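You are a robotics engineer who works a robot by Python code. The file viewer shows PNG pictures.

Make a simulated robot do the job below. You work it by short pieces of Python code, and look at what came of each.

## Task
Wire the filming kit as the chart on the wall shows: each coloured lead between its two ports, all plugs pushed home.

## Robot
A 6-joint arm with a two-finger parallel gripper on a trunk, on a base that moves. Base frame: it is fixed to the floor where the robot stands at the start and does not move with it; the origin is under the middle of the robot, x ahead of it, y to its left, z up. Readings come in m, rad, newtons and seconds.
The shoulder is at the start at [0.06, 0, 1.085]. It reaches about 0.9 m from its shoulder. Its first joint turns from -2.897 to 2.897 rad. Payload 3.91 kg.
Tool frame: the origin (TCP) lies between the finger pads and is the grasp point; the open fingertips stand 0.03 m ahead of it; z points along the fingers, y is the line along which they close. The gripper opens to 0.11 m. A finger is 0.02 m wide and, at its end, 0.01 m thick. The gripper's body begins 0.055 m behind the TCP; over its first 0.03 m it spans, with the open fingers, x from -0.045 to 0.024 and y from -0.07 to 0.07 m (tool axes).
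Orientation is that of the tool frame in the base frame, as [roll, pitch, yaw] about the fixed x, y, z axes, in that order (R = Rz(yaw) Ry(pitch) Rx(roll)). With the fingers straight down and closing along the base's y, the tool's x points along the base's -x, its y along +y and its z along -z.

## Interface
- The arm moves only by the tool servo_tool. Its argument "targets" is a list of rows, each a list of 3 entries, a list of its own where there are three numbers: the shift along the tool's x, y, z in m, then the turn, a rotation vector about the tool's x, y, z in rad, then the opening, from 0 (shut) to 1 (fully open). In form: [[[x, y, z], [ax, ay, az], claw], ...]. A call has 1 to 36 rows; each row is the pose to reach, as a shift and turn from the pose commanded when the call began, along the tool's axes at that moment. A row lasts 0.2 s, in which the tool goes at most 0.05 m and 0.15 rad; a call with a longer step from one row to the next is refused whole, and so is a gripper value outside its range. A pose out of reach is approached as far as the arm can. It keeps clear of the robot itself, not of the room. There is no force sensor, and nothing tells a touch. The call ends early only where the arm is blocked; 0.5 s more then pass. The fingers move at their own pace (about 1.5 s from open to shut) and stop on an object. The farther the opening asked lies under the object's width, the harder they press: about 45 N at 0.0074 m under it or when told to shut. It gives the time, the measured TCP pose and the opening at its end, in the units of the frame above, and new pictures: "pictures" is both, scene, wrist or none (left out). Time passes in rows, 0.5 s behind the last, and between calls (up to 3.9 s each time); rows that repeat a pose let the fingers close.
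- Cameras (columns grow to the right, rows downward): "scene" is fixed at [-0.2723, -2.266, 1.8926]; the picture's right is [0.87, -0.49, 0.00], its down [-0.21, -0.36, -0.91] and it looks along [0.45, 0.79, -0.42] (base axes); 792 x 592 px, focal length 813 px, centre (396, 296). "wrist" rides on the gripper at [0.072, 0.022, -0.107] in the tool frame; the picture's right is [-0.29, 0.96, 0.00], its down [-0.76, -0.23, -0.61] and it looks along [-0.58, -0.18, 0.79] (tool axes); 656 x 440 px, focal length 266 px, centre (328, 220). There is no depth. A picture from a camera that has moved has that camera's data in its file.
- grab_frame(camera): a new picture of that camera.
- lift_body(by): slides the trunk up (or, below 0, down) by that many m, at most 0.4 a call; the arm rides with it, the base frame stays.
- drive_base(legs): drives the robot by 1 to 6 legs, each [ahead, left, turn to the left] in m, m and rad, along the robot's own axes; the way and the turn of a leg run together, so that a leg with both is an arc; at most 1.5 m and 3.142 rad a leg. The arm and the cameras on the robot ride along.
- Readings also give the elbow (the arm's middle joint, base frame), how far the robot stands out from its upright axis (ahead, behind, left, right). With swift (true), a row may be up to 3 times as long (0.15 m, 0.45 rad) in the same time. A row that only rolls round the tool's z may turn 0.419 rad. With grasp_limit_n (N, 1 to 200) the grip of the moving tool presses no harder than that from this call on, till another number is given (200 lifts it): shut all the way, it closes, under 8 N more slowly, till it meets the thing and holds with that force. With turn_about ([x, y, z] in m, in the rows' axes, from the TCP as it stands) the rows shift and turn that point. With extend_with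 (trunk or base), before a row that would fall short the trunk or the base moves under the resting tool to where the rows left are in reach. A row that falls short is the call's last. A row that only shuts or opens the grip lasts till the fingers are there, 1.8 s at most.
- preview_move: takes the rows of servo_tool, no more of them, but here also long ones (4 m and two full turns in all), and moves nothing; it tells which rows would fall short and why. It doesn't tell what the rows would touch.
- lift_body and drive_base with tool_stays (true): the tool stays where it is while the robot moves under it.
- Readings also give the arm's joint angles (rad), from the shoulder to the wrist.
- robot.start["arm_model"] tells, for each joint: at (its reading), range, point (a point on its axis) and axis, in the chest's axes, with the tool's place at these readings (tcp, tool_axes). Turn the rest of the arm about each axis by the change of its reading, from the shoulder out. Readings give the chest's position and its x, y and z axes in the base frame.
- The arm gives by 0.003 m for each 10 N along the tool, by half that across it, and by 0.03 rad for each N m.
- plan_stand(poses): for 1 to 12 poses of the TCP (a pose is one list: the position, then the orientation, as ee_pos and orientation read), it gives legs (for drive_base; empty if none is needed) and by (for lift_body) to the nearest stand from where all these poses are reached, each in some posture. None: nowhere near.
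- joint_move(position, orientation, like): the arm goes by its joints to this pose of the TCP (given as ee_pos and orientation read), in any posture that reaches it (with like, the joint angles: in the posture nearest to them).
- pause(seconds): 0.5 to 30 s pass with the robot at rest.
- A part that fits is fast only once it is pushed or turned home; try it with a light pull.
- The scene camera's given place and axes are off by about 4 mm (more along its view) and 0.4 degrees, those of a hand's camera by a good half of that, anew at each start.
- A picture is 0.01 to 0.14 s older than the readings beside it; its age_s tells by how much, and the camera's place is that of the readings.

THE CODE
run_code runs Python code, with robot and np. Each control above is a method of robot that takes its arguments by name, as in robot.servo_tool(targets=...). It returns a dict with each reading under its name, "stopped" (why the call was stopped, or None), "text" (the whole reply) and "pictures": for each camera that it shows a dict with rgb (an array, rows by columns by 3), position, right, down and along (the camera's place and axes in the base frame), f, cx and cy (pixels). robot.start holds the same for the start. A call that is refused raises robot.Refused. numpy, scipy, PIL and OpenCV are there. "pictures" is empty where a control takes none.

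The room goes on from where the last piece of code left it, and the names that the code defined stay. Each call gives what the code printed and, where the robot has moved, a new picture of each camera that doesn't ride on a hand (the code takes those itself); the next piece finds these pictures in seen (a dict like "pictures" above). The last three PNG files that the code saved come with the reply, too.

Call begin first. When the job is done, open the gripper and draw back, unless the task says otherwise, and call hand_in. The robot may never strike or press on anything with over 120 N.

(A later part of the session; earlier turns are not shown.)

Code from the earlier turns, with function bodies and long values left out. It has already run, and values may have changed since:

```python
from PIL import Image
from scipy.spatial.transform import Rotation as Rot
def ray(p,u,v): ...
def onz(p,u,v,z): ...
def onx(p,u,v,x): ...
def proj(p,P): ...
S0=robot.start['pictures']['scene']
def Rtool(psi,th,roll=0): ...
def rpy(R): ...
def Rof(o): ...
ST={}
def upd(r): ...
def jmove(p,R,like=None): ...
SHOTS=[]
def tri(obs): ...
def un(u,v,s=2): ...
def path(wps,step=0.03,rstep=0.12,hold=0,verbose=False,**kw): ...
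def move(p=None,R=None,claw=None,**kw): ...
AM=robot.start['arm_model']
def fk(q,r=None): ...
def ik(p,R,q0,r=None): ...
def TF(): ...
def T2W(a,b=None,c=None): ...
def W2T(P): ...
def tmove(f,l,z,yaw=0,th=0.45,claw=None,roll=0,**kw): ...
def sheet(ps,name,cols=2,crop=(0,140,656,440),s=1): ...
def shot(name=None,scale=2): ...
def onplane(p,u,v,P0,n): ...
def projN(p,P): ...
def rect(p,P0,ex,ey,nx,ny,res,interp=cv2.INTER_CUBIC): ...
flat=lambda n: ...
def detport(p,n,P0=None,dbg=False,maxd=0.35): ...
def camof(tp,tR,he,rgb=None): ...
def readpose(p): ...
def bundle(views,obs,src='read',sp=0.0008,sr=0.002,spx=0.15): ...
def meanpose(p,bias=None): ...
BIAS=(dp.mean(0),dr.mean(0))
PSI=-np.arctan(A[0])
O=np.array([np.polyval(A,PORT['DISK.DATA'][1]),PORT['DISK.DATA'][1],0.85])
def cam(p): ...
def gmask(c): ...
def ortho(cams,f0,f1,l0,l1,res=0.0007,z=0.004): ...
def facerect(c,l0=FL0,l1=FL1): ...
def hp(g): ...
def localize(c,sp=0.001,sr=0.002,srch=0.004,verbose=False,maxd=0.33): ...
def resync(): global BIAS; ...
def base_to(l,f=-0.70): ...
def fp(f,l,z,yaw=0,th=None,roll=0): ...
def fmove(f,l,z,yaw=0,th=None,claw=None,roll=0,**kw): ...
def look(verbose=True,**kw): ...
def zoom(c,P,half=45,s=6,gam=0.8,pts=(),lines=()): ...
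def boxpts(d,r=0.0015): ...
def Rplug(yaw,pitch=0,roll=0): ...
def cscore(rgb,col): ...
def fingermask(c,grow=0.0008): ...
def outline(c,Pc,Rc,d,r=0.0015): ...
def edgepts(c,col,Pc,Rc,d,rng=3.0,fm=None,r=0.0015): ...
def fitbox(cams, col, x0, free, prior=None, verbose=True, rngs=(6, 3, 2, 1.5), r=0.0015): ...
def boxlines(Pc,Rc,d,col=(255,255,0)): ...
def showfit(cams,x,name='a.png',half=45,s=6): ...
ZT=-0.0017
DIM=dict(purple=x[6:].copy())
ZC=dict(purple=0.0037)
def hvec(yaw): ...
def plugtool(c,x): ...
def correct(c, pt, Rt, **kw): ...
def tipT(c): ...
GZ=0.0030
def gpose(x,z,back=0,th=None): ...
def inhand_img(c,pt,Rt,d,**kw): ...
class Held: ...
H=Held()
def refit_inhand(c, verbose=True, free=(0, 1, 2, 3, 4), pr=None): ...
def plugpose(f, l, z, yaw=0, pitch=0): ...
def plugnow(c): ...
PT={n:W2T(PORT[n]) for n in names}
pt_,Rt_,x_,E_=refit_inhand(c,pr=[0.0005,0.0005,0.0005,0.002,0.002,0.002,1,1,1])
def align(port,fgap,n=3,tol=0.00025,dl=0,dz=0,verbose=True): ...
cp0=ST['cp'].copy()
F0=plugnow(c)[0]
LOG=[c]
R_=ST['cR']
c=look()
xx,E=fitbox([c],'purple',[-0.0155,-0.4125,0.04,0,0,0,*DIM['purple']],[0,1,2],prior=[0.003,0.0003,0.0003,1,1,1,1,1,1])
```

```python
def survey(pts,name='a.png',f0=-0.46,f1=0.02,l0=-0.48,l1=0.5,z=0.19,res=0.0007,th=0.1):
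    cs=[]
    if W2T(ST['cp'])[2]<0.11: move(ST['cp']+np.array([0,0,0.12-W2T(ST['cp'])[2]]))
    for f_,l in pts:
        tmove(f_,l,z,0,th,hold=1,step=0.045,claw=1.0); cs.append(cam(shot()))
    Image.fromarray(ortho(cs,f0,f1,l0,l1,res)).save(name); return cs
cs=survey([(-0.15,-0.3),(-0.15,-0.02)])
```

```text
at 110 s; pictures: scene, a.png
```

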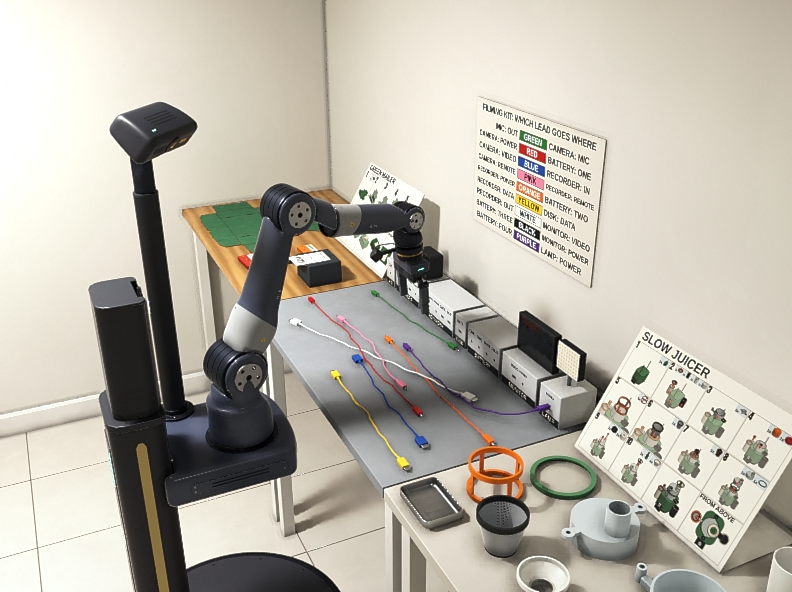

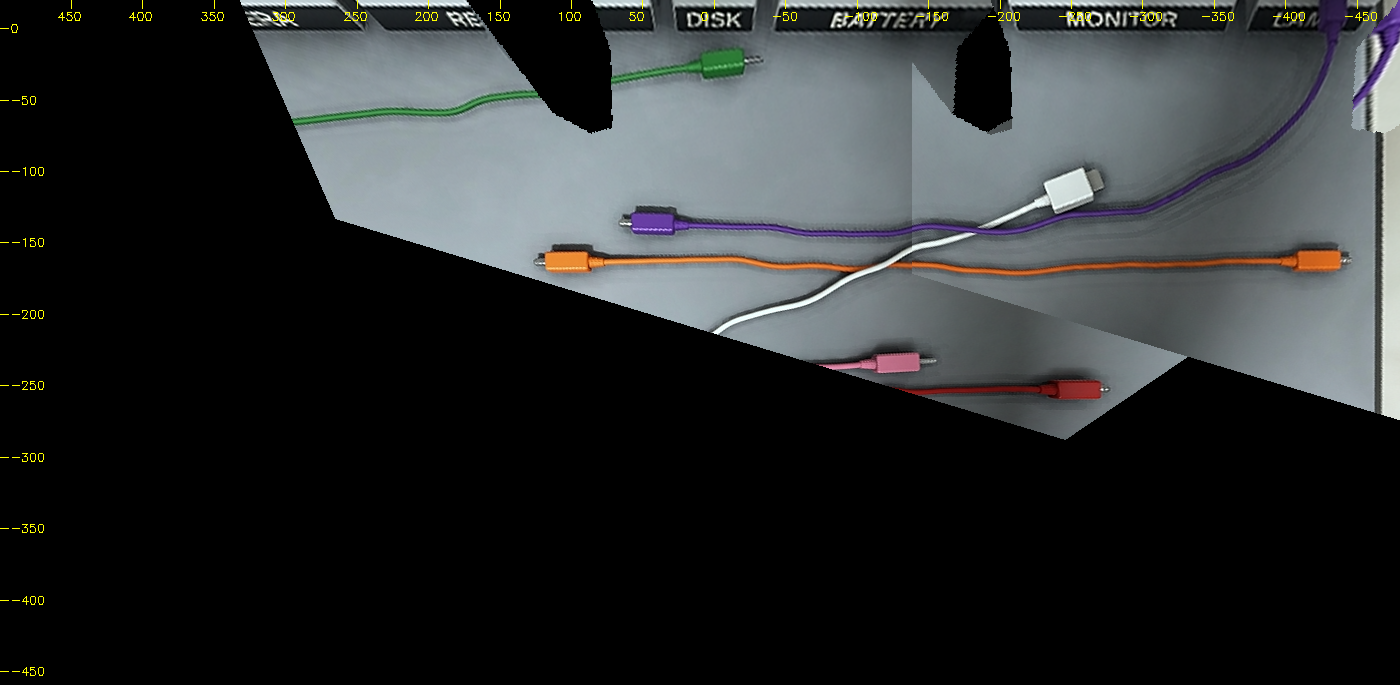

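```python
HIST=[]
def freelook():
    """picture with the hand in free air; pose from readings and command"""
    global BIAS
    p=shot(); a=meanpose(p); HIST.append((a[0]-p['cp'],Rot.from_matrix(a[1]@p['cR'].T).as_rotvec(),p['cp'].copy(),p['cR'].copy()))
    near=[h for h in HIST[-5:] if np.linalg.norm(h[2]-p['cp'])<0.08 and np.linalg.norm(Rot.from_matrix(h[3]@p['cR'].T).as_rotvec())<0.4]
    BIAS=(np.mean([h[0] for h in near],0),np.mean([h[1] for h in near],0))
    return cam(p)
def qcheck(wps):
    q=ST['q'].copy(); p0,R0=ST['cp'],ST['cR']; out=[]; worst=0
    lo=np.array([r[0] for r in AM['range']]); hi=np.array([r[1] for r in AM['range']]); mm=9; emax=0; j6=9
    for w in wps:
        p1=p0 if w[0] is None else w[0]; R1=R0 if w[1] is None else w[1]; rv=Rot.from_matrix(R0.T@R1).as_rotvec()
        n=max(1,int(np.linalg.norm(p1-p0)/0.04)+1,int(np.linalg.norm(rv)/0.2)+1)
        for i in range(1,n+1):
            q1,e=ik(p0+(p1-p0)*i/n,R0@Rot.from_rotvec(rv*i/n).as_matrix(),q); worst=max(worst,np.abs(q1-q).max()); q=q1; emax=max(emax,e)
            mm=min(mm,np.delete(np.minimum(q-lo,hi-q),2).min()); j6=min(j6,q[5])
        p0,R0=p1,R1
    ok=emax<0.001 and mm>0.08 and worst<0.7 and j6>0.12
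    if not ok: print('qcheck: err',round(emax,4),'margin',round(mm,2),'step',round(worst,2),'j6',round(j6,2),'q',q.round(2))
    return ok
def spath(wps,**kw):
    if not qcheck(wps): raise RuntimeError('path not ok')
    return path(wps,**kw)
def curyaw():
    y=TF().T@ST['cR'][:,1]; return np.arctan2(-y[0],y[1])
def hover(col,f,l,yaw,claw=0.3,z=0.045,zs=0.11):
    x=np.array([f,l,ZC.get(col,0.0037),yaw,0,0,*DIM[col]])
    cur=W2T(ST['cp']+0.03*ST['cR'][:,2]); wps=[]
    if cur[2]<zs-0.005: wps.append((ST['cp']+np.array([0,0,zs-cur[2]]),None,None))
    y0=curyaw()
    if abs(yaw-y0)>2.0: 
        P=(cur+x[:3])/2; wps.append((*fp(min(P[0],-0.13),P[1],max(zs,cur[2]),(y0+yaw)/2),None))
    wps+=[(*gpose(x,zs,0.012),claw),(*gpose(x,z,0.012),claw,0.025)]
    spath(wps,step=0.04,hold=2)
    c=freelook(); x,E=fitbox([c],col,x,[0,1,3],rngs=(10,6,3,2,1.5)); return c,x
def descend(col,c,x,claw=0.3,gz=None):
    gz=GZ if gz is None else gz
    correct(c,*gpose(x,0.017),claw=claw,step=0.015,hold=2)
    c1=freelook(); x,E=fitbox([c1],col,x,[0,1,3],rngs=(3,2,1.5))
    correct(c1,*gpose(x,gz),step=0.006,hold=3)
    c2=freelook(); x,E=fitbox([c2],col,x,[0,1,3],rngs=(3,2,1.5))
    pt,Rt=plugtool(c2,x); print('tip',(tipT(c2)*1000).round(2),'plug in tool',(pt*1000).round(2),'yaw err',round(Rt[1,0],3))
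    return c1,c2,x
def grasp(col,c2,x,pin):
    H.col=col; H.d=x[6:].copy(); H.ref=c2; H.x=x.copy(); H.pin=pin
    move(claw=0.0,hold=2,grasp_limit_n=40); c3=freelook(); print('open',ST['open'],'tip z',round(tipT(c3)[2]*1000,2))
    pt,Rt=plugtool(c2,x); H.pt0=pt.copy()
    # fingers square the plug in yaw and roll; the pitch stays as it lay
    ax=Rt[:,0].copy(); ax[1]=0; ax/=np.linalg.norm(ax); H.Rt=np.c_[ax,[0,1,0],np.cross(ax,[0,1,0])]
    # move the reference so that the plug is centred and square
    pt[1]=-0.0002; H.pt=pt
    H.x[:3]=W2T(c2['tp']+c2['tR']@pt); H.x[3:6]=Rot.from_matrix(TF().T@c2['tR']@H.Rt).as_euler('ZYX')
    path([(ST['cp']+np.array([0,0,0.02]),None,None)],step=0.01,hold=1)
    c4=freelook(); r=refit_inhand(c4,pr=[0.0005,0.0005,0.0003,0.002,0.005,0.002,1,1,1])
    Image.fromarray(np.hstack([inhand_img(c,H.pt,H.Rt,H.d,half=45,s=6) for c in (c2,c3,c4)])).save('g.png')
    return r
c,x=hover('purple',-0.137,0.043,1.53)
c1,c2,x=descend('purple',c,x)
showfit([c,c1,c2],x)
```

```text
purple pos [-137.86   43.65    3.7 ] ypr [1.538 0.    0.   ] dims [29.16 12.34 10.47] n [101] mad 0.2
purple pos [-137.76   42.56    3.7 ] ypr [1.548 0.    0.   ] dims [29.16 12.34 10.47] n [112] mad 0.17
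purple pos [-137.61   41.7     3.7 ] ypr [1.55 0.   0.  ] dims [29.16 12.34 10.47] n [109] mad 0.19
tip [-137.46   41.06    4.02] plug in tool [-0.49  0.17 30.52] yaw err 0.009
at 117 s; pictures: scene, a.png
```

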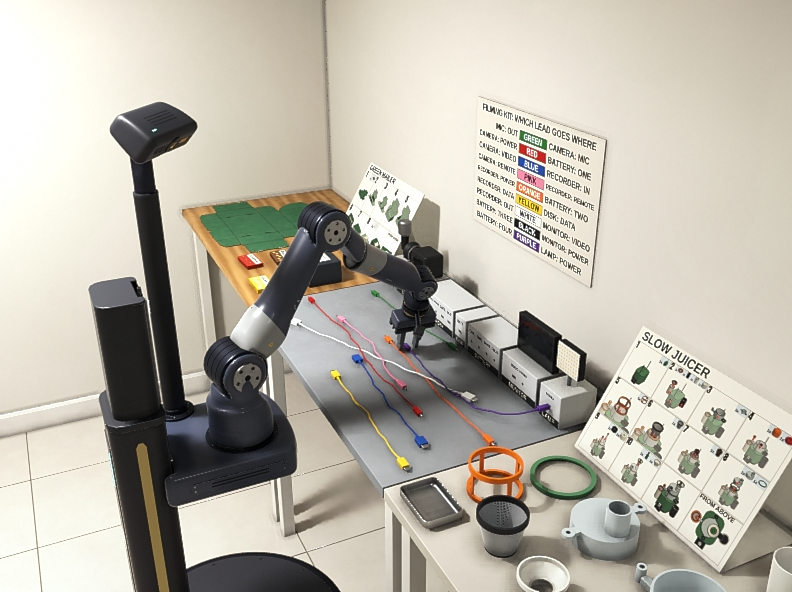

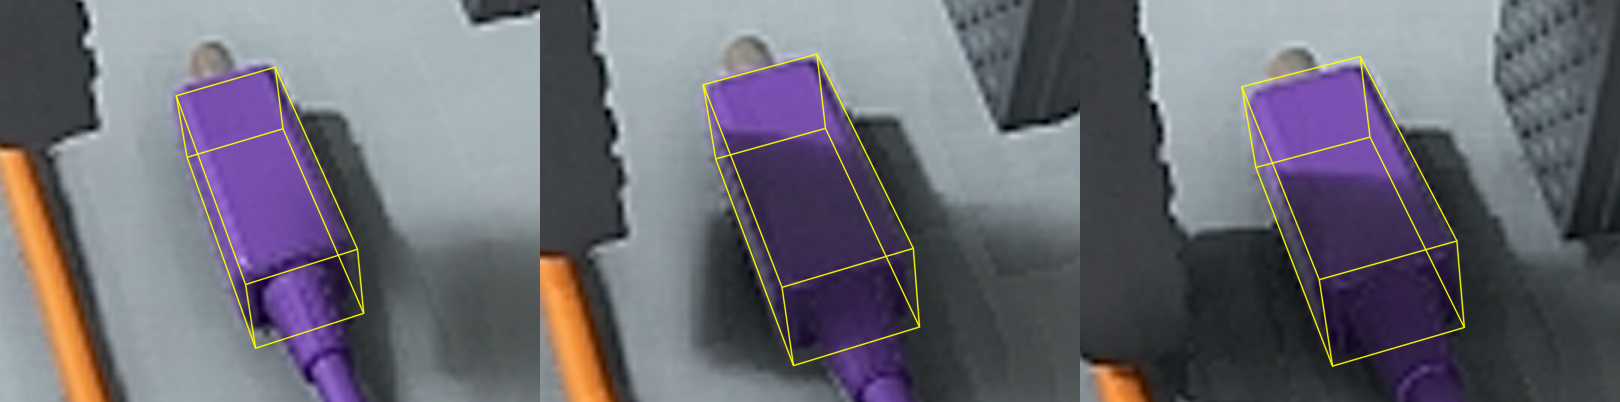

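```python
for cc,p in zip((c,c1,c2),SHOTS[-3:]):
    cl=localize(cc,verbose=True,maxd=0.4)
    tz=lambda a: round(W2T(a[0]+0.03*a[1][:,2])[2]*1000,2)
    print('z: cmd',tz((p['cp'],p['cR'])),'ee',tz((p['tp'],p['tR'])),'cam',tz(readpose(p)),'fk',tz(p['fk']),'used',round(tipT(cc)[2]*1000,2),'pnp',round(tipT(cl)[2]*1000,2))
    fitbox([cl],'purple',x,[0,1,3],rngs=(3,2,1.5))
shot('w.png');
```

```text
loc n 13 shift [-0.01 -0.48 -0.43] rot [ 0.  -0.3 -0.3] rms 0.09
z: cmd 45.0 ee 45.23 cam 44.06 fk 44.78 used 44.65 pnp 44.22
purple pos [-137.93   42.79    3.7 ] ypr [1.538 0.    0.   ] dims [29.16 12.34 10.47] n [101] mad 0.19
loc n 9 shift [-0.27 -0.01  0.06] rot [-0.6 -1.2  1.3] rms 0.11
z: cmd 17.35 ee 17.21 cam 16.67 fk 17.18 used 16.95 pnp 17.0
purple pos [-137.99   42.57    3.7 ] ypr [1.549 0.    0.   ] dims [29.16 12.34 10.47] n [112] mad 0.18
loc n 6 shift [-0.38  0.14  0.67] rot [1.4 0.6 0.7] rms 0.06
z: cmd 3.4 ee 4.63 cam 4.42 fk 4.46 used 4.02 pnp 4.7
purple pos [-137.83   42.7     3.7 ] ypr [1.554 0.    0.   ] dims [29.16 12.34 10.47] n [106] mad 0.18
at 117 s; pictures: w.png
```

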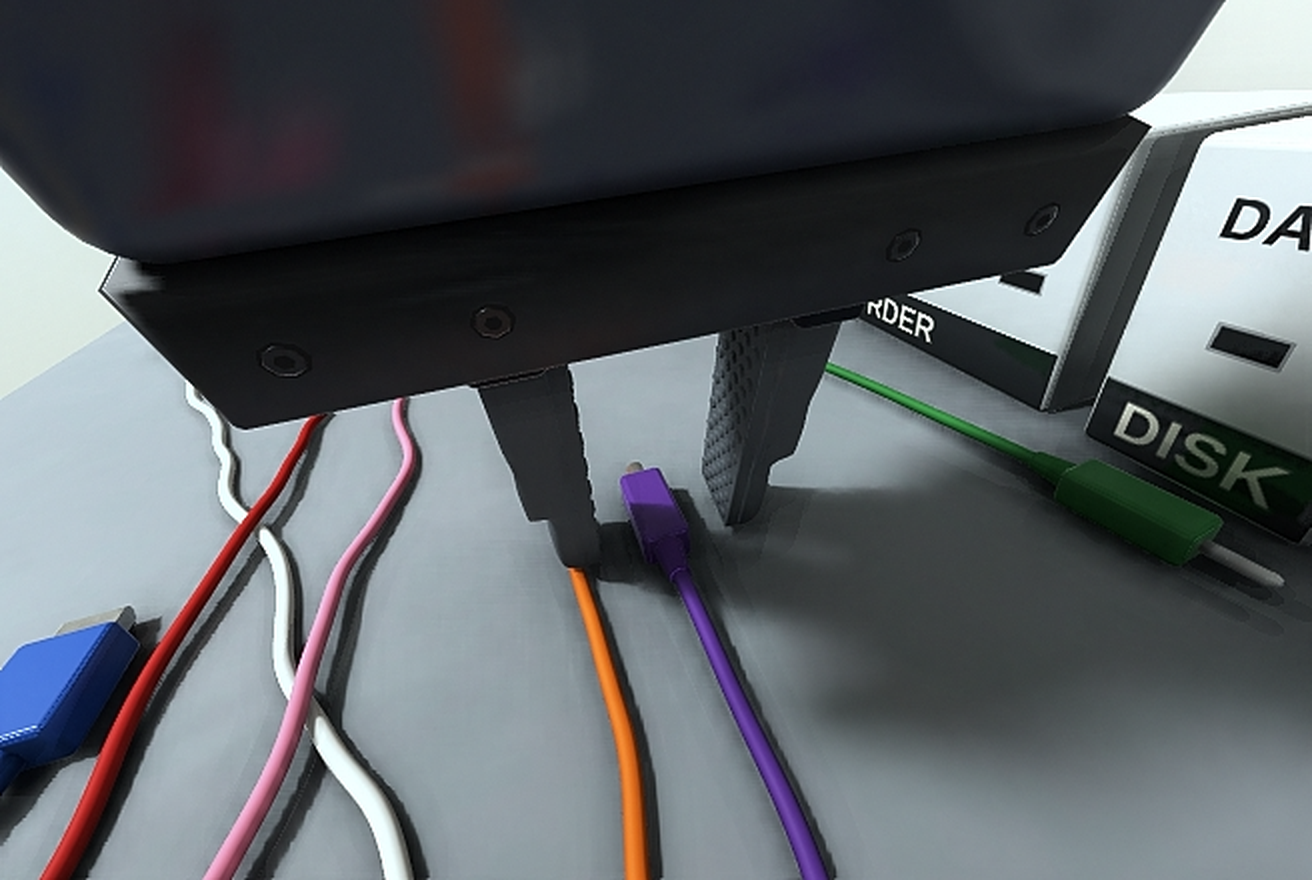

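```python
_fl=freelook
def freelook(): return localize(_fl(),sp=0.0008,maxd=0.4)
x=fitbox([localize(c2,maxd=0.4)],'purple',x,[0,1,3],rngs=(3,2,1.5))[0]
move(ST['cp']+np.array([0,0,0.012]),step=0.01); HIST.clear()
c=freelook()
c1,c2,x=descend('purple',c,x,claw=0.19)
r=grasp('purple',c2,x,0.010)
```

```text
purple pos [-137.83   42.7     3.7 ] ypr [1.554 0.    0.   ] dims [29.16 12.34 10.47] n [106] mad 0.18
purple pos [-138.     42.74    3.7 ] ypr [1.56 0.   0.  ] dims [29.16 12.34 10.47] n [96] mad 0.16
purple pos [-138.28   43.22    3.7 ] ypr [1.558 0.    0.   ] dims [29.16 12.34 10.47] n [81] mad 0.15
tip [-138.04   42.16    3.42] plug in tool [-1.09  0.25 30.11] yaw err -0.005
open 0.0118 tip z 3.06
in hand [-1.36 -0.08 28.99] shift in plug axes [-0.13  0.12  1.14] rot [ 0.    -0.002  0.   ] n 15
at 122 s; pictures: scene, g.png
```

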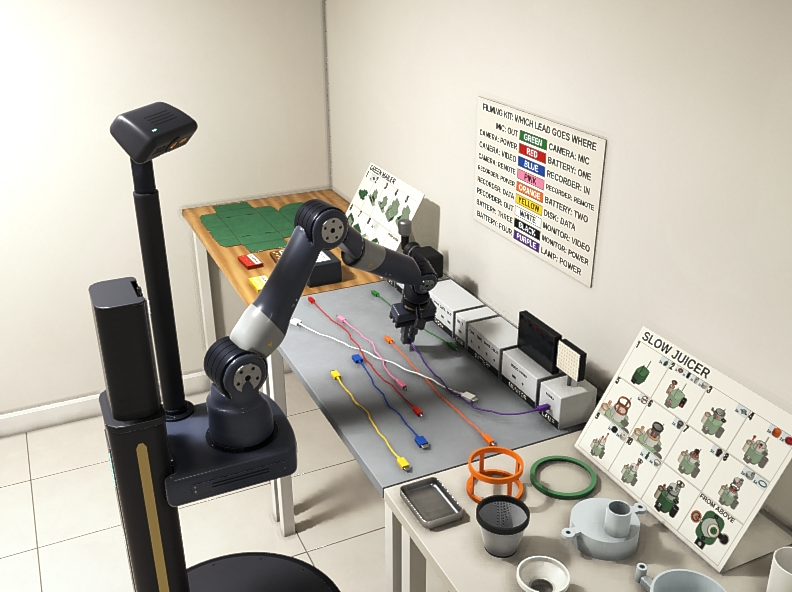

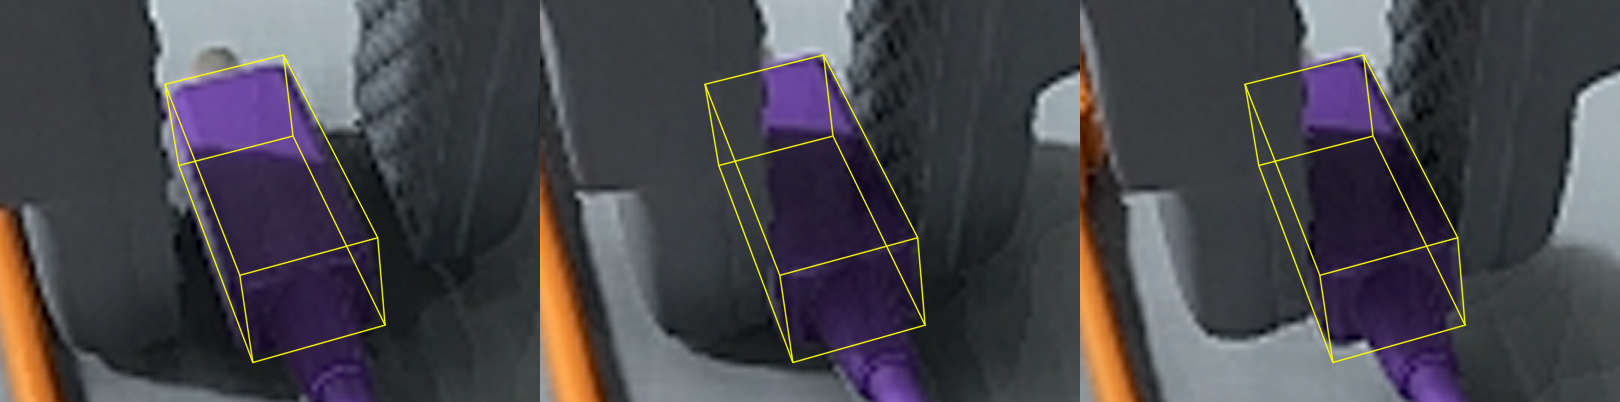

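```python
def adopt(r):
    H.pt=r[0].copy(); H.pt[1]=-0.0002
adopt(r)
def align(port,fgap,n=5,tol=0.0003,dl=0,dz=0,verbose=True):
    l,z=PT[port][1]+dl,PT[port][2]+dz; f0=PT[port][0]
    for i in range(n+1):
        c=look(verbose=False); Fr,Tp,e=plugnow(c)
        err=np.array([Fr[0]-(f0-fgap),Tp[1]-l,Tp[2]-z])
        if verbose: print('align n',c['n'],'err mm',(err*1000).round(2),'ypr',e.round(4))
        if i==n or (np.abs(err[1:]).max()<tol and abs(err[0])<0.0008 and np.abs(e).max()<0.01): break
        if np.abs(e).max()>=0.01 or np.abs(err).max()>0.003: correct(c,*plugpose(f0-fgap,l,z),step=0.008,hold=2)
        else: move(ST['cp']-TF()@err*0.6,hold=2)
    return c
def carry(port,via,zc=0.06,step=0.025):
    l=PT[port][1]
    wps=[(*plugpose(*v),None) for v in via]+[(*plugpose(-0.05,l,zc,0),None),(*plugpose(-H.pin-0.012,l,PT[port][2],0),None,0.012),(*plugpose(-H.pin-0.004,l,PT[port][2],0),None,0.005)]
    spath(wps,step=step,hold=2)
    c=look(); r=refit_inhand(c,pr=[0.0005,0.0005,0.0003,0.002,0.005,0.002,1,1,1]); return c,r
def push(port,c,over=0.0050,maxlag=0.0062):
    f0=PT[port][0]; cp0=ST['cp'].copy(); F0=plugnow(c)[0][0]; H.cp0=cp0; H.F0=F0; log=[c]; fr=[]
    tg=[-H.pin+0.001,-H.pin+0.0035]+list(np.arange(-H.pin+0.006,over-0.003,0.0025))+[over-0.0015,over]
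    for k,t in enumerate(tg):
        move(cp0+TF()[:,0]*(f0+t-F0),hold=1); c=look(verbose=False,sp=0.003); log.append(c); Fr,Tp,e=plugnow(c); fr.append(Fr[0]-f0)
        print(' cmd %.1f front %.2f  l %.2f z %.2f'%(t*1000,(Fr[0]-f0)*1000,(Fr[1]-PT[port][1])*1000,(Fr[2]-PT[port][2])*1000),e.round(4),c['n'])
        lag=t-fr[-1]
        if (k<=2 and lag>0.0028 and fr[-1]<-H.pin+0.002) or lag>maxlag and fr[-1]<-0.0015:
            print('blocked'); break
    refit_inhand(c,pr=[0.001,0.0005,0.0003,0.002,0.005,0.002,1,1,1])
    Image.fromarray(np.hstack([inhand_img(c,H.pt,H.Rt,H.d,half=40,s=6) for c in (log[0],log[2],log[-1])])).save('p.png')
    H.front=fr[-1]; H.log=log
    return fr[-1]>-0.0016 and abs(fr[-1]-fr[-2])<0.0004
def release(port,extra=0.008):
    move(H.cp0+TF()[:,0]*(PT[port][0]+H.front+0.0006-H.F0),hold=1)
    w=ST['open']; move(claw=(w+0.001+extra)/0.11,hold=1)
    z=ST['cR'][:,2]; p=ST['cp'].copy()
    path([(p-z*0.02,None,None,0.008),(p-z*0.055,None,None,0.02)])
def check(port,col,side=1):
    l=PT[port][1]
    fmove(-0.075,l+0.035*side,0.085,-0.55*side,0.45,claw=0.8,hold=2); c=look(verbose=False)
    xx,E=fitbox([c],col,[PT[port][0]-0.015,l,PT[port][2],0,0,0,*DIM[col]],[0,1,2],prior=[0.003,0.0003,0.0003,1,1,1,1,1,1],rngs=(3,2,1.5))
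    Image.fromarray(zoom(c,T2W(xx[:3]),half=60,s=7)).save('c.png'); return xx
c,r=carry('BAT.FOUR',[(-0.13,0.03,0.09,1.4),(-0.12,-0.10,0.11,0.8),(-0.10,-0.176,0.09,0)])
c=align('BAT.FOUR',H.pin+0.003)
shot('w.png');
```

```text
loc n 33 shift [-0.22 -0.33  0.04] rot [ 2.  -1.7  2. ] rms 0.16
in hand [-1.3  -0.06 29.08] shift in plug axes [-0.17  0.14  1.04] rot [ 0.    -0.003  0.   ] n 15
align n 33 err mm [-1.3   0.11 -0.64] ypr [ 0.0026 -0.0021  0.001 ]
align n 33 err mm [-0.7   0.31 -0.53] ypr [ 0.0027 -0.002   0.001 ]
align n 33 err mm [-0.24 -0.53 -0.29] ypr [ 0.0023 -0.0022  0.0012]
align n 33 err mm [-0.19  0.29  0.82] ypr [ 0.0026 -0.0023  0.0009]
align n 33 err mm [ 0.4  -0.4  -0.03] ypr [ 0.0023 -0.0023  0.0011]
align n 33 err mm [ 0.34 -0.33 -0.06] ypr [ 0.0024 -0.0022  0.0011]
at 130 s; pictures: scene, w.png
```

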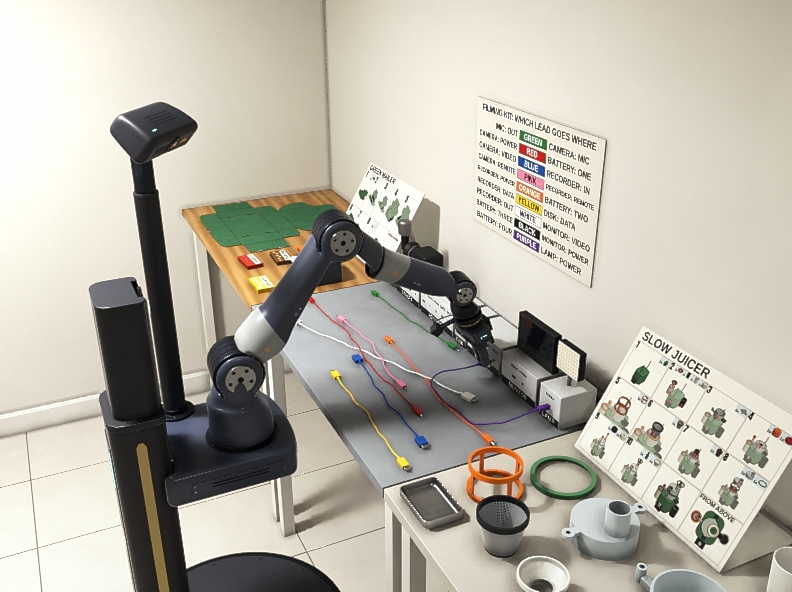

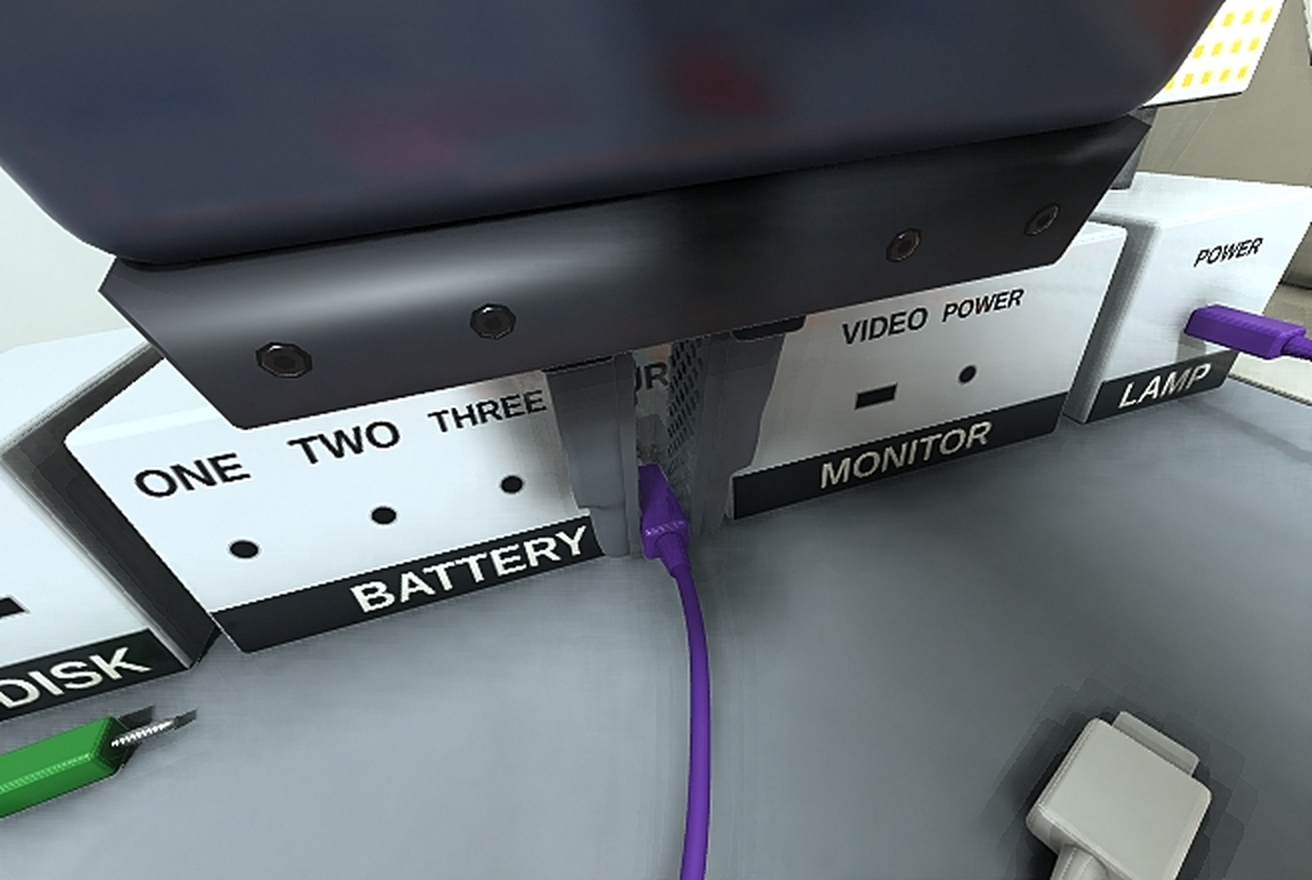

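```python
ok=push('BAT.FOUR',c); print(ok)
if ok: release('BAT.FOUR'); check('BAT.FOUR','purple')
```

```text
cmd -9.0 front -9.34  l -0.25 z 0.14 [ 0.002  -0.0018  0.0004] 32
 cmd -6.5 front -8.33  l -0.26 z 0.15 [0.0022 0.0002 0.0008] 32
 cmd -4.0 front -6.94  l -0.25 z 0.15 [0.0017 0.0004 0.0002] 32
 cmd -1.5 front -5.33  l -0.25 z 0.18 [0.0024 0.0034 0.0007] 33
 cmd 1.0 front -4.12  l -0.23 z 0.26 [0.0018 0.0097 0.0004] 33
 cmd 3.5 front -0.90  l -0.23 z 0.20 [0.0024 0.0055 0.0005] 33
 cmd 5.0 front -0.20  l -0.23 z 0.19 [0.0025 0.0059 0.0009] 33
in hand [-1.2  -0.08 29.19] shift in plug axes [-0.22  0.12  0.9 ] rot [ 0.    -0.003  0.   ] n 15
False
at 134 s; pictures: scene, p.png
```

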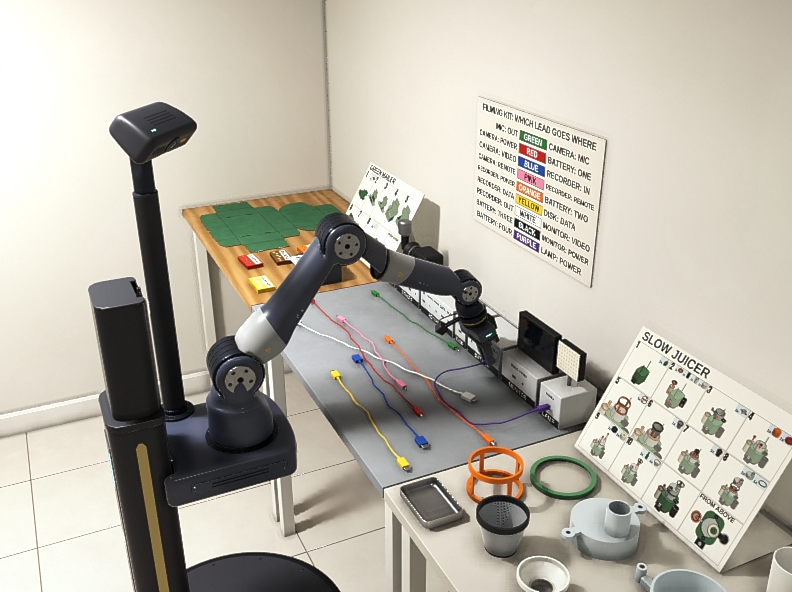

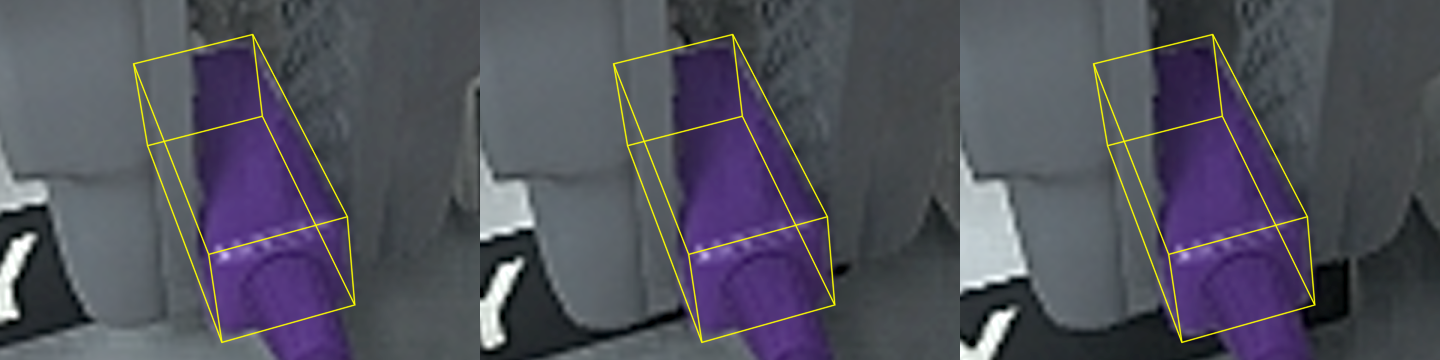

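```python
def pstep(port,t):
    f0=PT[port][0]
    move(H.cp0+TF()[:,0]*(f0+t-H.F0),hold=1); c=look(verbose=False,sp=0.003); Fr,Tp,e=plugnow(c); H.log.append(c)
    print(' cmd %.1f front %.2f  l %.2f z %.2f'%(t*1000,(Fr[0]-f0)*1000,(Fr[1]-PT[port][1])*1000,(Fr[2]-PT[port][2])*1000),e.round(4),c['n'])
    H.front=Fr[0]-f0; return H.front
def push(port,c,maxlag=0.0085):
    H.cp0=ST['cp'].copy(); H.F0=plugnow(c)[0][0]; H.log=[c]; fr=[]; ok=False
    tg=[-H.pin+0.001,-H.pin+0.0035]+list(np.arange(-H.pin+0.006,0.002,0.0025))+[0.0035,0.005,0.0065,0.008]
    for k,t in enumerate(tg):
        fr.append(pstep(port,t)); lag=t-fr[-1]
        if k>=2 and fr[-1]>-0.0016 and t>0.004 and abs(fr[-1]-fr[-2])<0.0003: ok=True; break
        if (k>=1 and lag>0.0028 and fr[-1]<-H.pin+0.002 and fr[-1]-fr[-2]<0.0005) or lag>maxlag:
            print('blocked'); break
    r=refit_inhand(H.log[-1],pr=[0.001,0.0005,0.0003,0.002,0.005,0.002,1,1,1])
    Image.fromarray(np.hstack([inhand_img(c,H.pt,H.Rt,H.d,half=40,s=6) for c in (H.log[0],H.log[2],H.log[-1])])).save('p.png')
    return ok
a=H.front; b=pstep('BAT.FOUR',0.0065)
if abs(a-b)<0.0003: release('BAT.FOUR'); check('BAT.FOUR','purple')
```

```text
cmd 6.5 front -0.19  l -0.22 z 0.21 [0.0019 0.0089 0.0007] 33
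purple pos [ -15.01 -176.06   39.88] ypr [0. 0. 0.] dims [29.16 12.34 10.47] n [69] mad 0.14
at 139 s; pictures: scene, c.png
```

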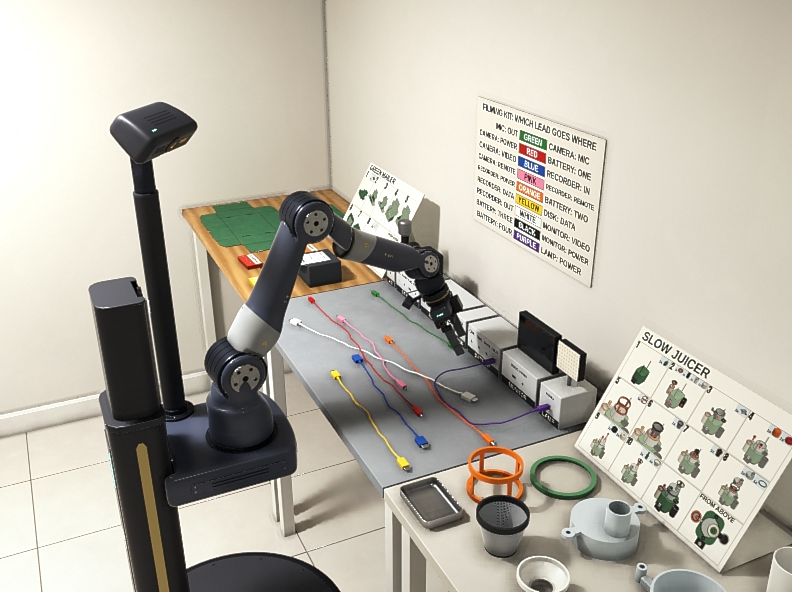

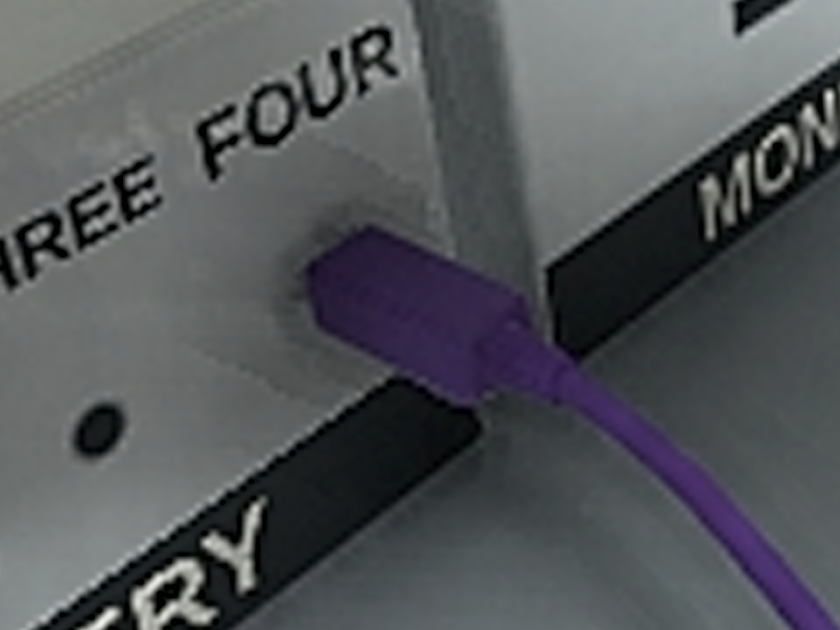

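```python
spath([(T2W(-0.14,-0.1,0.22),Rtool(PSI,0.4),1.0),(T2W(-0.10,-0.05,0.42),Rtool(PSI,1.1),1.0)],step=0.04,hold=2,verbose=True)
shot('w.png');
```

```text
t 141.9 p [ 0.7333 -0.712   1.272 ] err mm [-1.2 -2.2  0.4] rot [-0.0034  0.0013  0.0028] open 0.1101 q [-0.218  0.159  0.     1.337 -0.36   0.588  0.401]
at 142 s; pictures: scene, w.png
```

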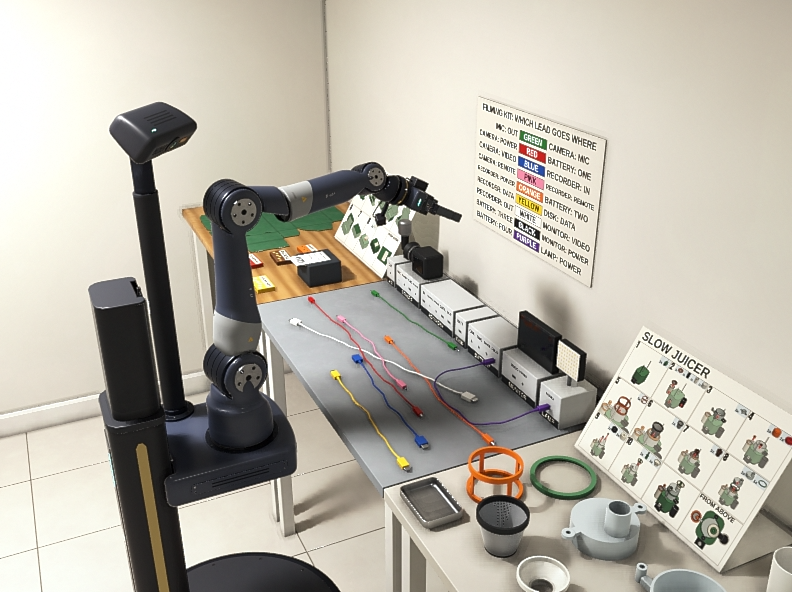

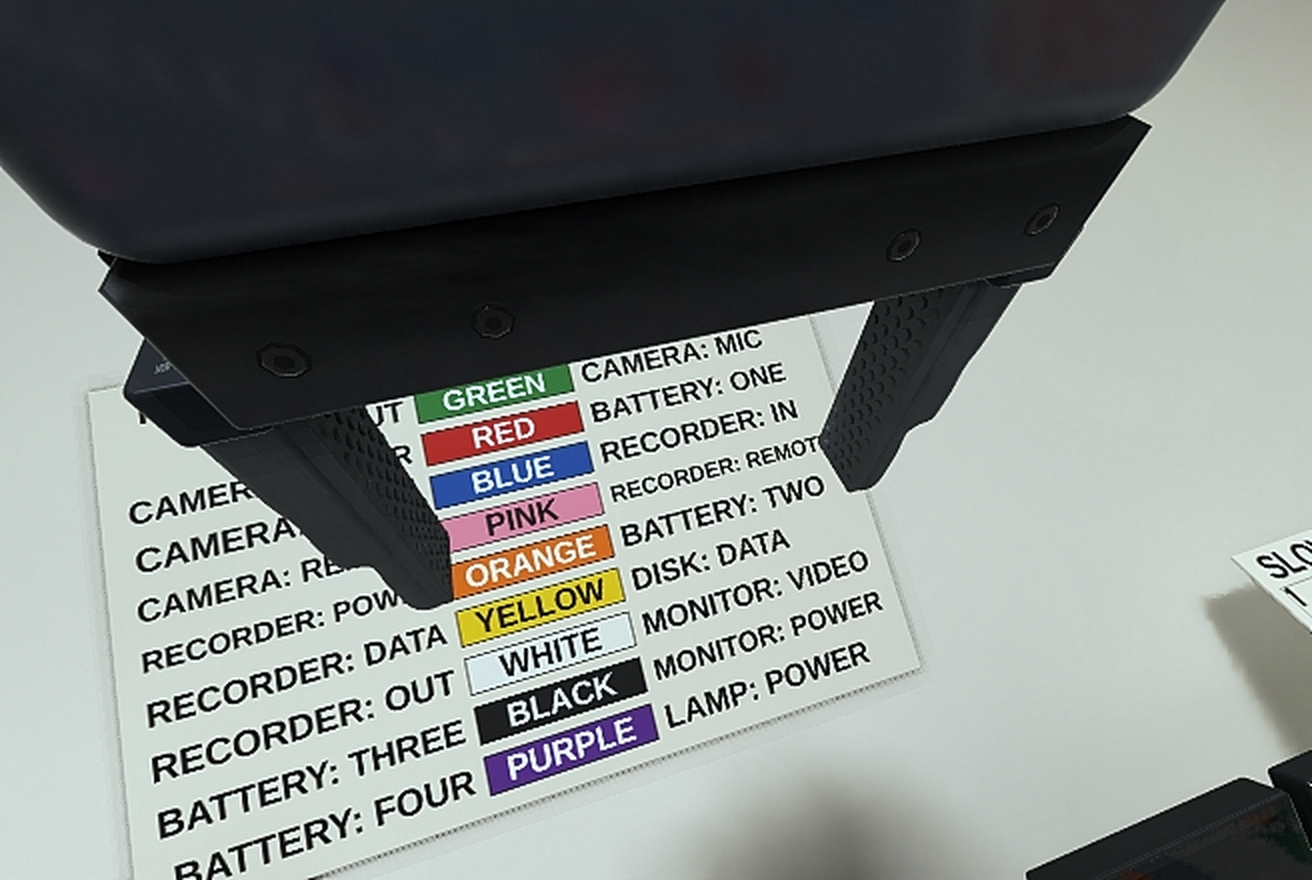

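```python
r=upd(robot.lift_body(by=0.14)); resync()
spath([(T2W(-0.02,-0.13,0.30),Rtool(PSI,0.1),1.0),(T2W(0.03,-0.13,0.26),Rtool(PSI,0.12),1.0,0.02)],step=0.04,hold=2,verbose=True)
p=shot('w.png');
Image.fromarray(S0['rgb'][230:440,400:640]).resize((1440,1260),Image.LANCZOS).save('a.png')
```

```text
t 147.9 p [ 0.8592 -0.7971  1.1133] err mm [1.5 2.8 1.7] rot [ 0.0024 -0.0022  0.0029] open 0.1101 q [0.    1.087 0.    0.457 0.003 1.47  0.   ]
at 148 s; pictures: scene, w.png, a.png
```

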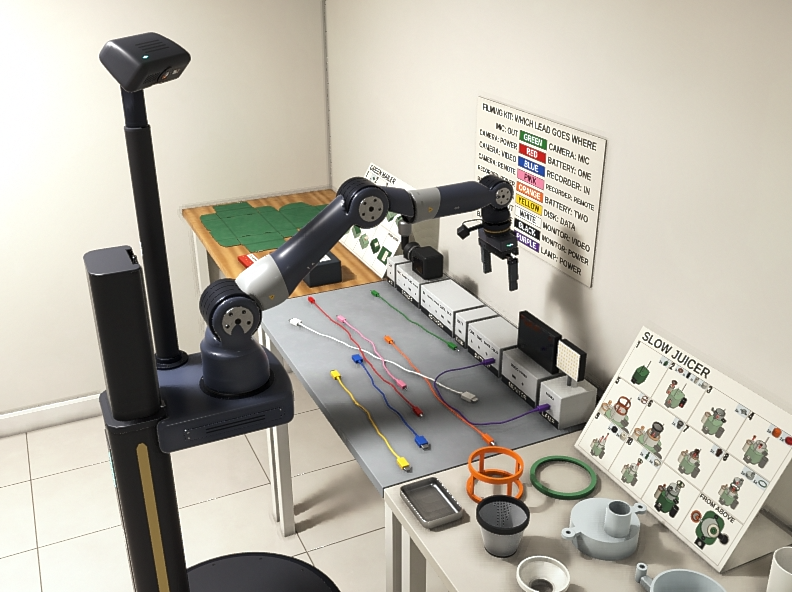

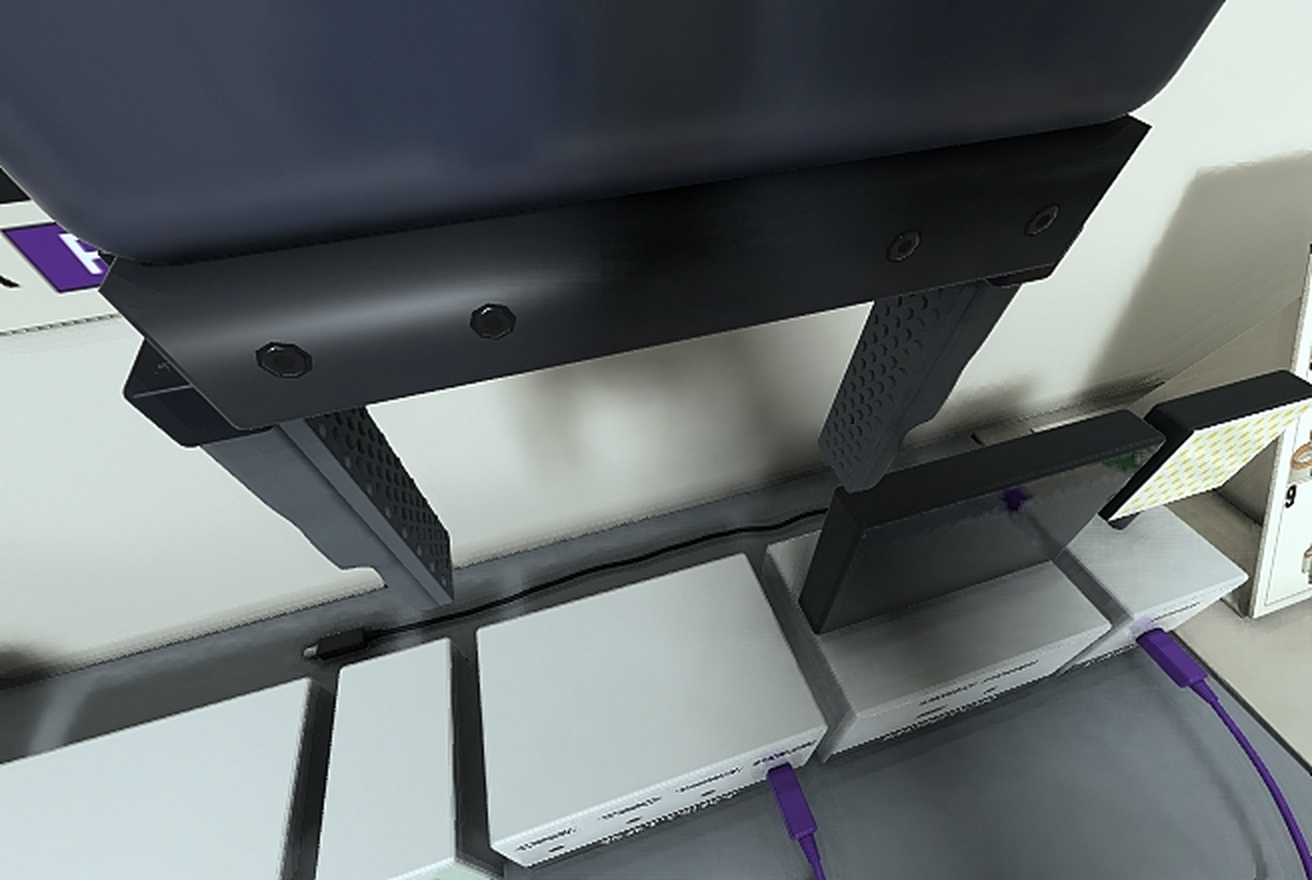

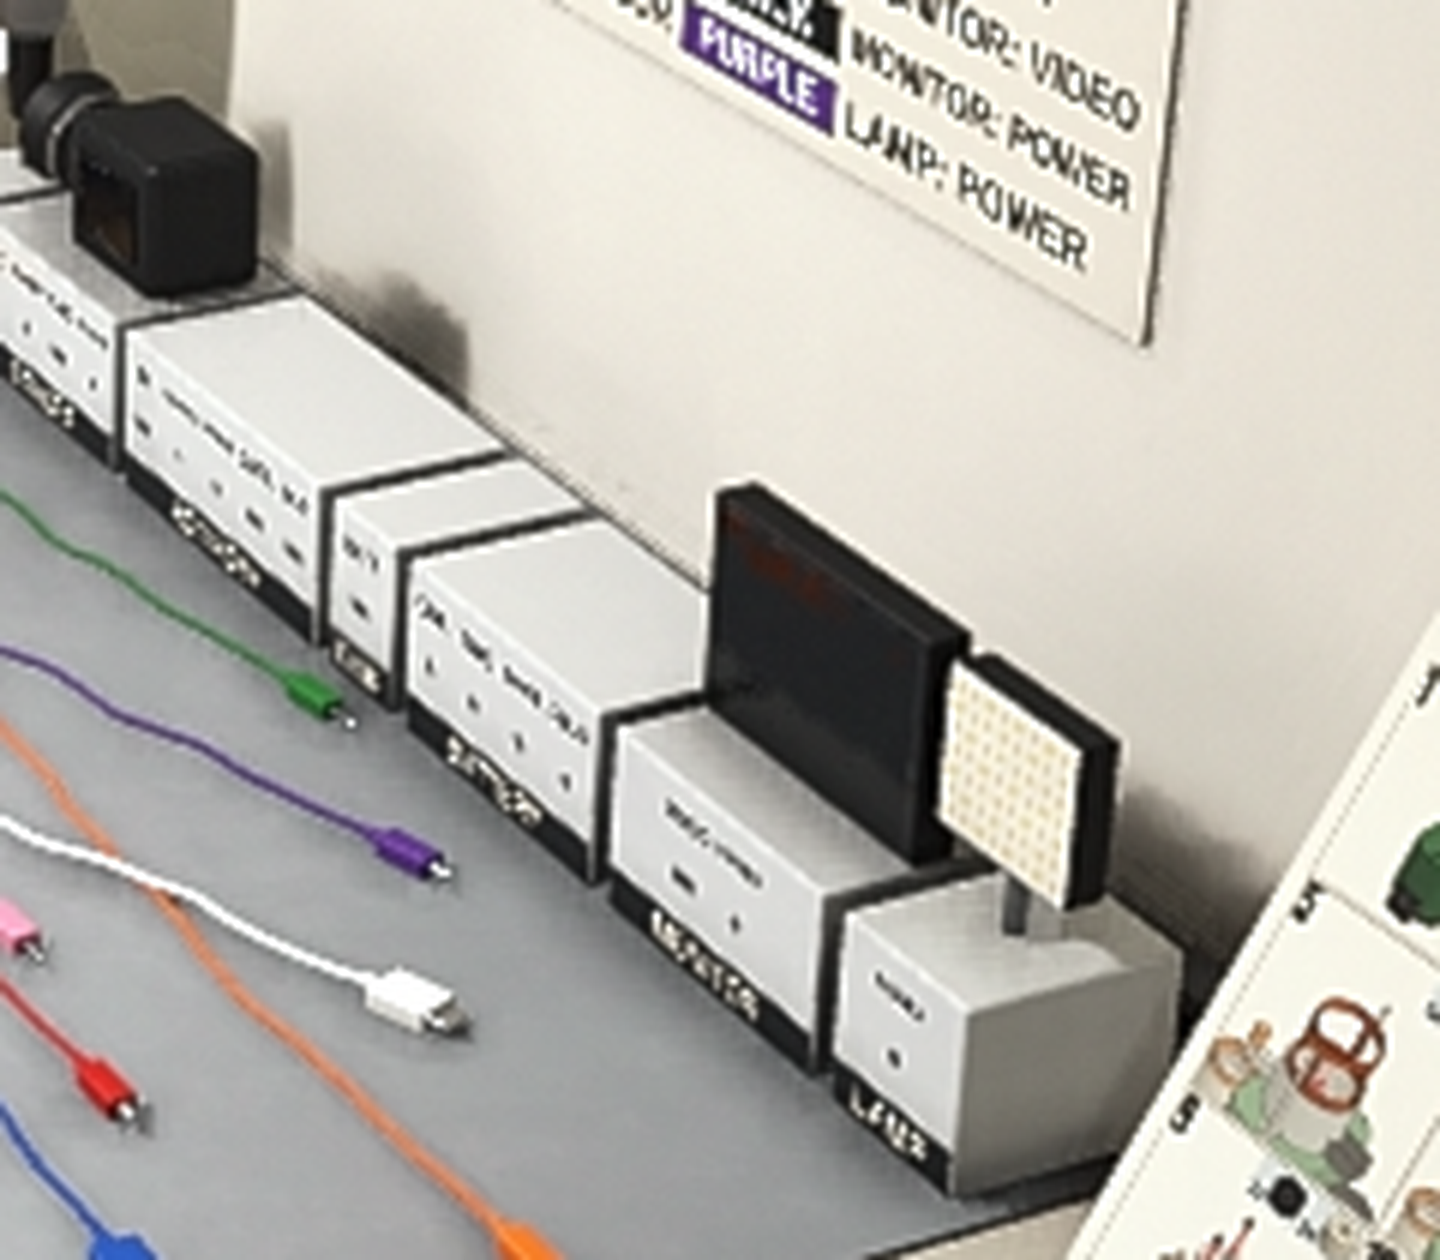

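```python
c=localize(cam(p),verbose=True,maxd=0.5); CB=c
def pz(c,u,v,z): return (W2T(onz(c,*un(u,v),O[2]+z))*1000).round(1)
print('plug',pz(c,340,645,0.004),'tip',pz(c,305,654,0.004),'cable',pz(c,600,565,0),pz(c,820,513,0))
print('box back',pz(c,478,628,0.082),pz(c,745,553,0.082),pz(c,448,638,0.082),'front',pz(c,495,840,0.082))
print('wall foot',pz(c,600,530,ZT),pz(c,200,630,ZT),pz(c,800,478,ZT))
print('monitor base',pz(c,820,633,0.082),pz(c,800,598,0.082),pz(c,1052,560,0.082))
for z in [0.17,0.18,0.19]: print('monitor top',pz(c,865,530,z),pz(c,838,488,z),pz(c,1165,442,z))
print('chart',W2T(onplane(c,*un(100,312),T2W(0.23,0,0),TF()[:,0])))
Image.fromarray(ortho([c],0.05,0.3,-0.45,0.25,res=0.0005)).save('a.png')
```

```text
loc n 0 shift [0. 0. 0.] rot [0. 0. 0.] rms None
plug [157.1  66.5   4. ] tip [157.7  88.7   4. ] cable [ 165.6 -115.9    0. ] [ 157.6 -295.7   -0. ]
box back [ 97.7 -43.2  82. ] [  96.8 -196.8   82. ] [ 96.9 -27.5  82. ] front [  1.9 -44.3  82. ]
wall foot [ 197.8 -122.9   -1.7] [202.9 167.6  -1.7] [ 196.7 -298.5   -1.7]
monitor base [  40.6 -214.6   82. ] [  61.5 -213.9   82. ] [  39.5 -359.5   82. ]
monitor top [  43.5 -218.1  170. ] [  66.2 -218.9  170. ] [  43.8 -372.7  170. ]
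monitor top [  38.3 -212.   180. ] [  59.7 -212.8  180. ] [  38.6 -358.2  180. ]
monitor top [  33.1 -206.   190. ] [  53.2 -206.7  190. ] [  33.3 -343.7  190. ]
chart [0.23       0.08381721 0.22491321]
at 148 s; pictures: a.png
```

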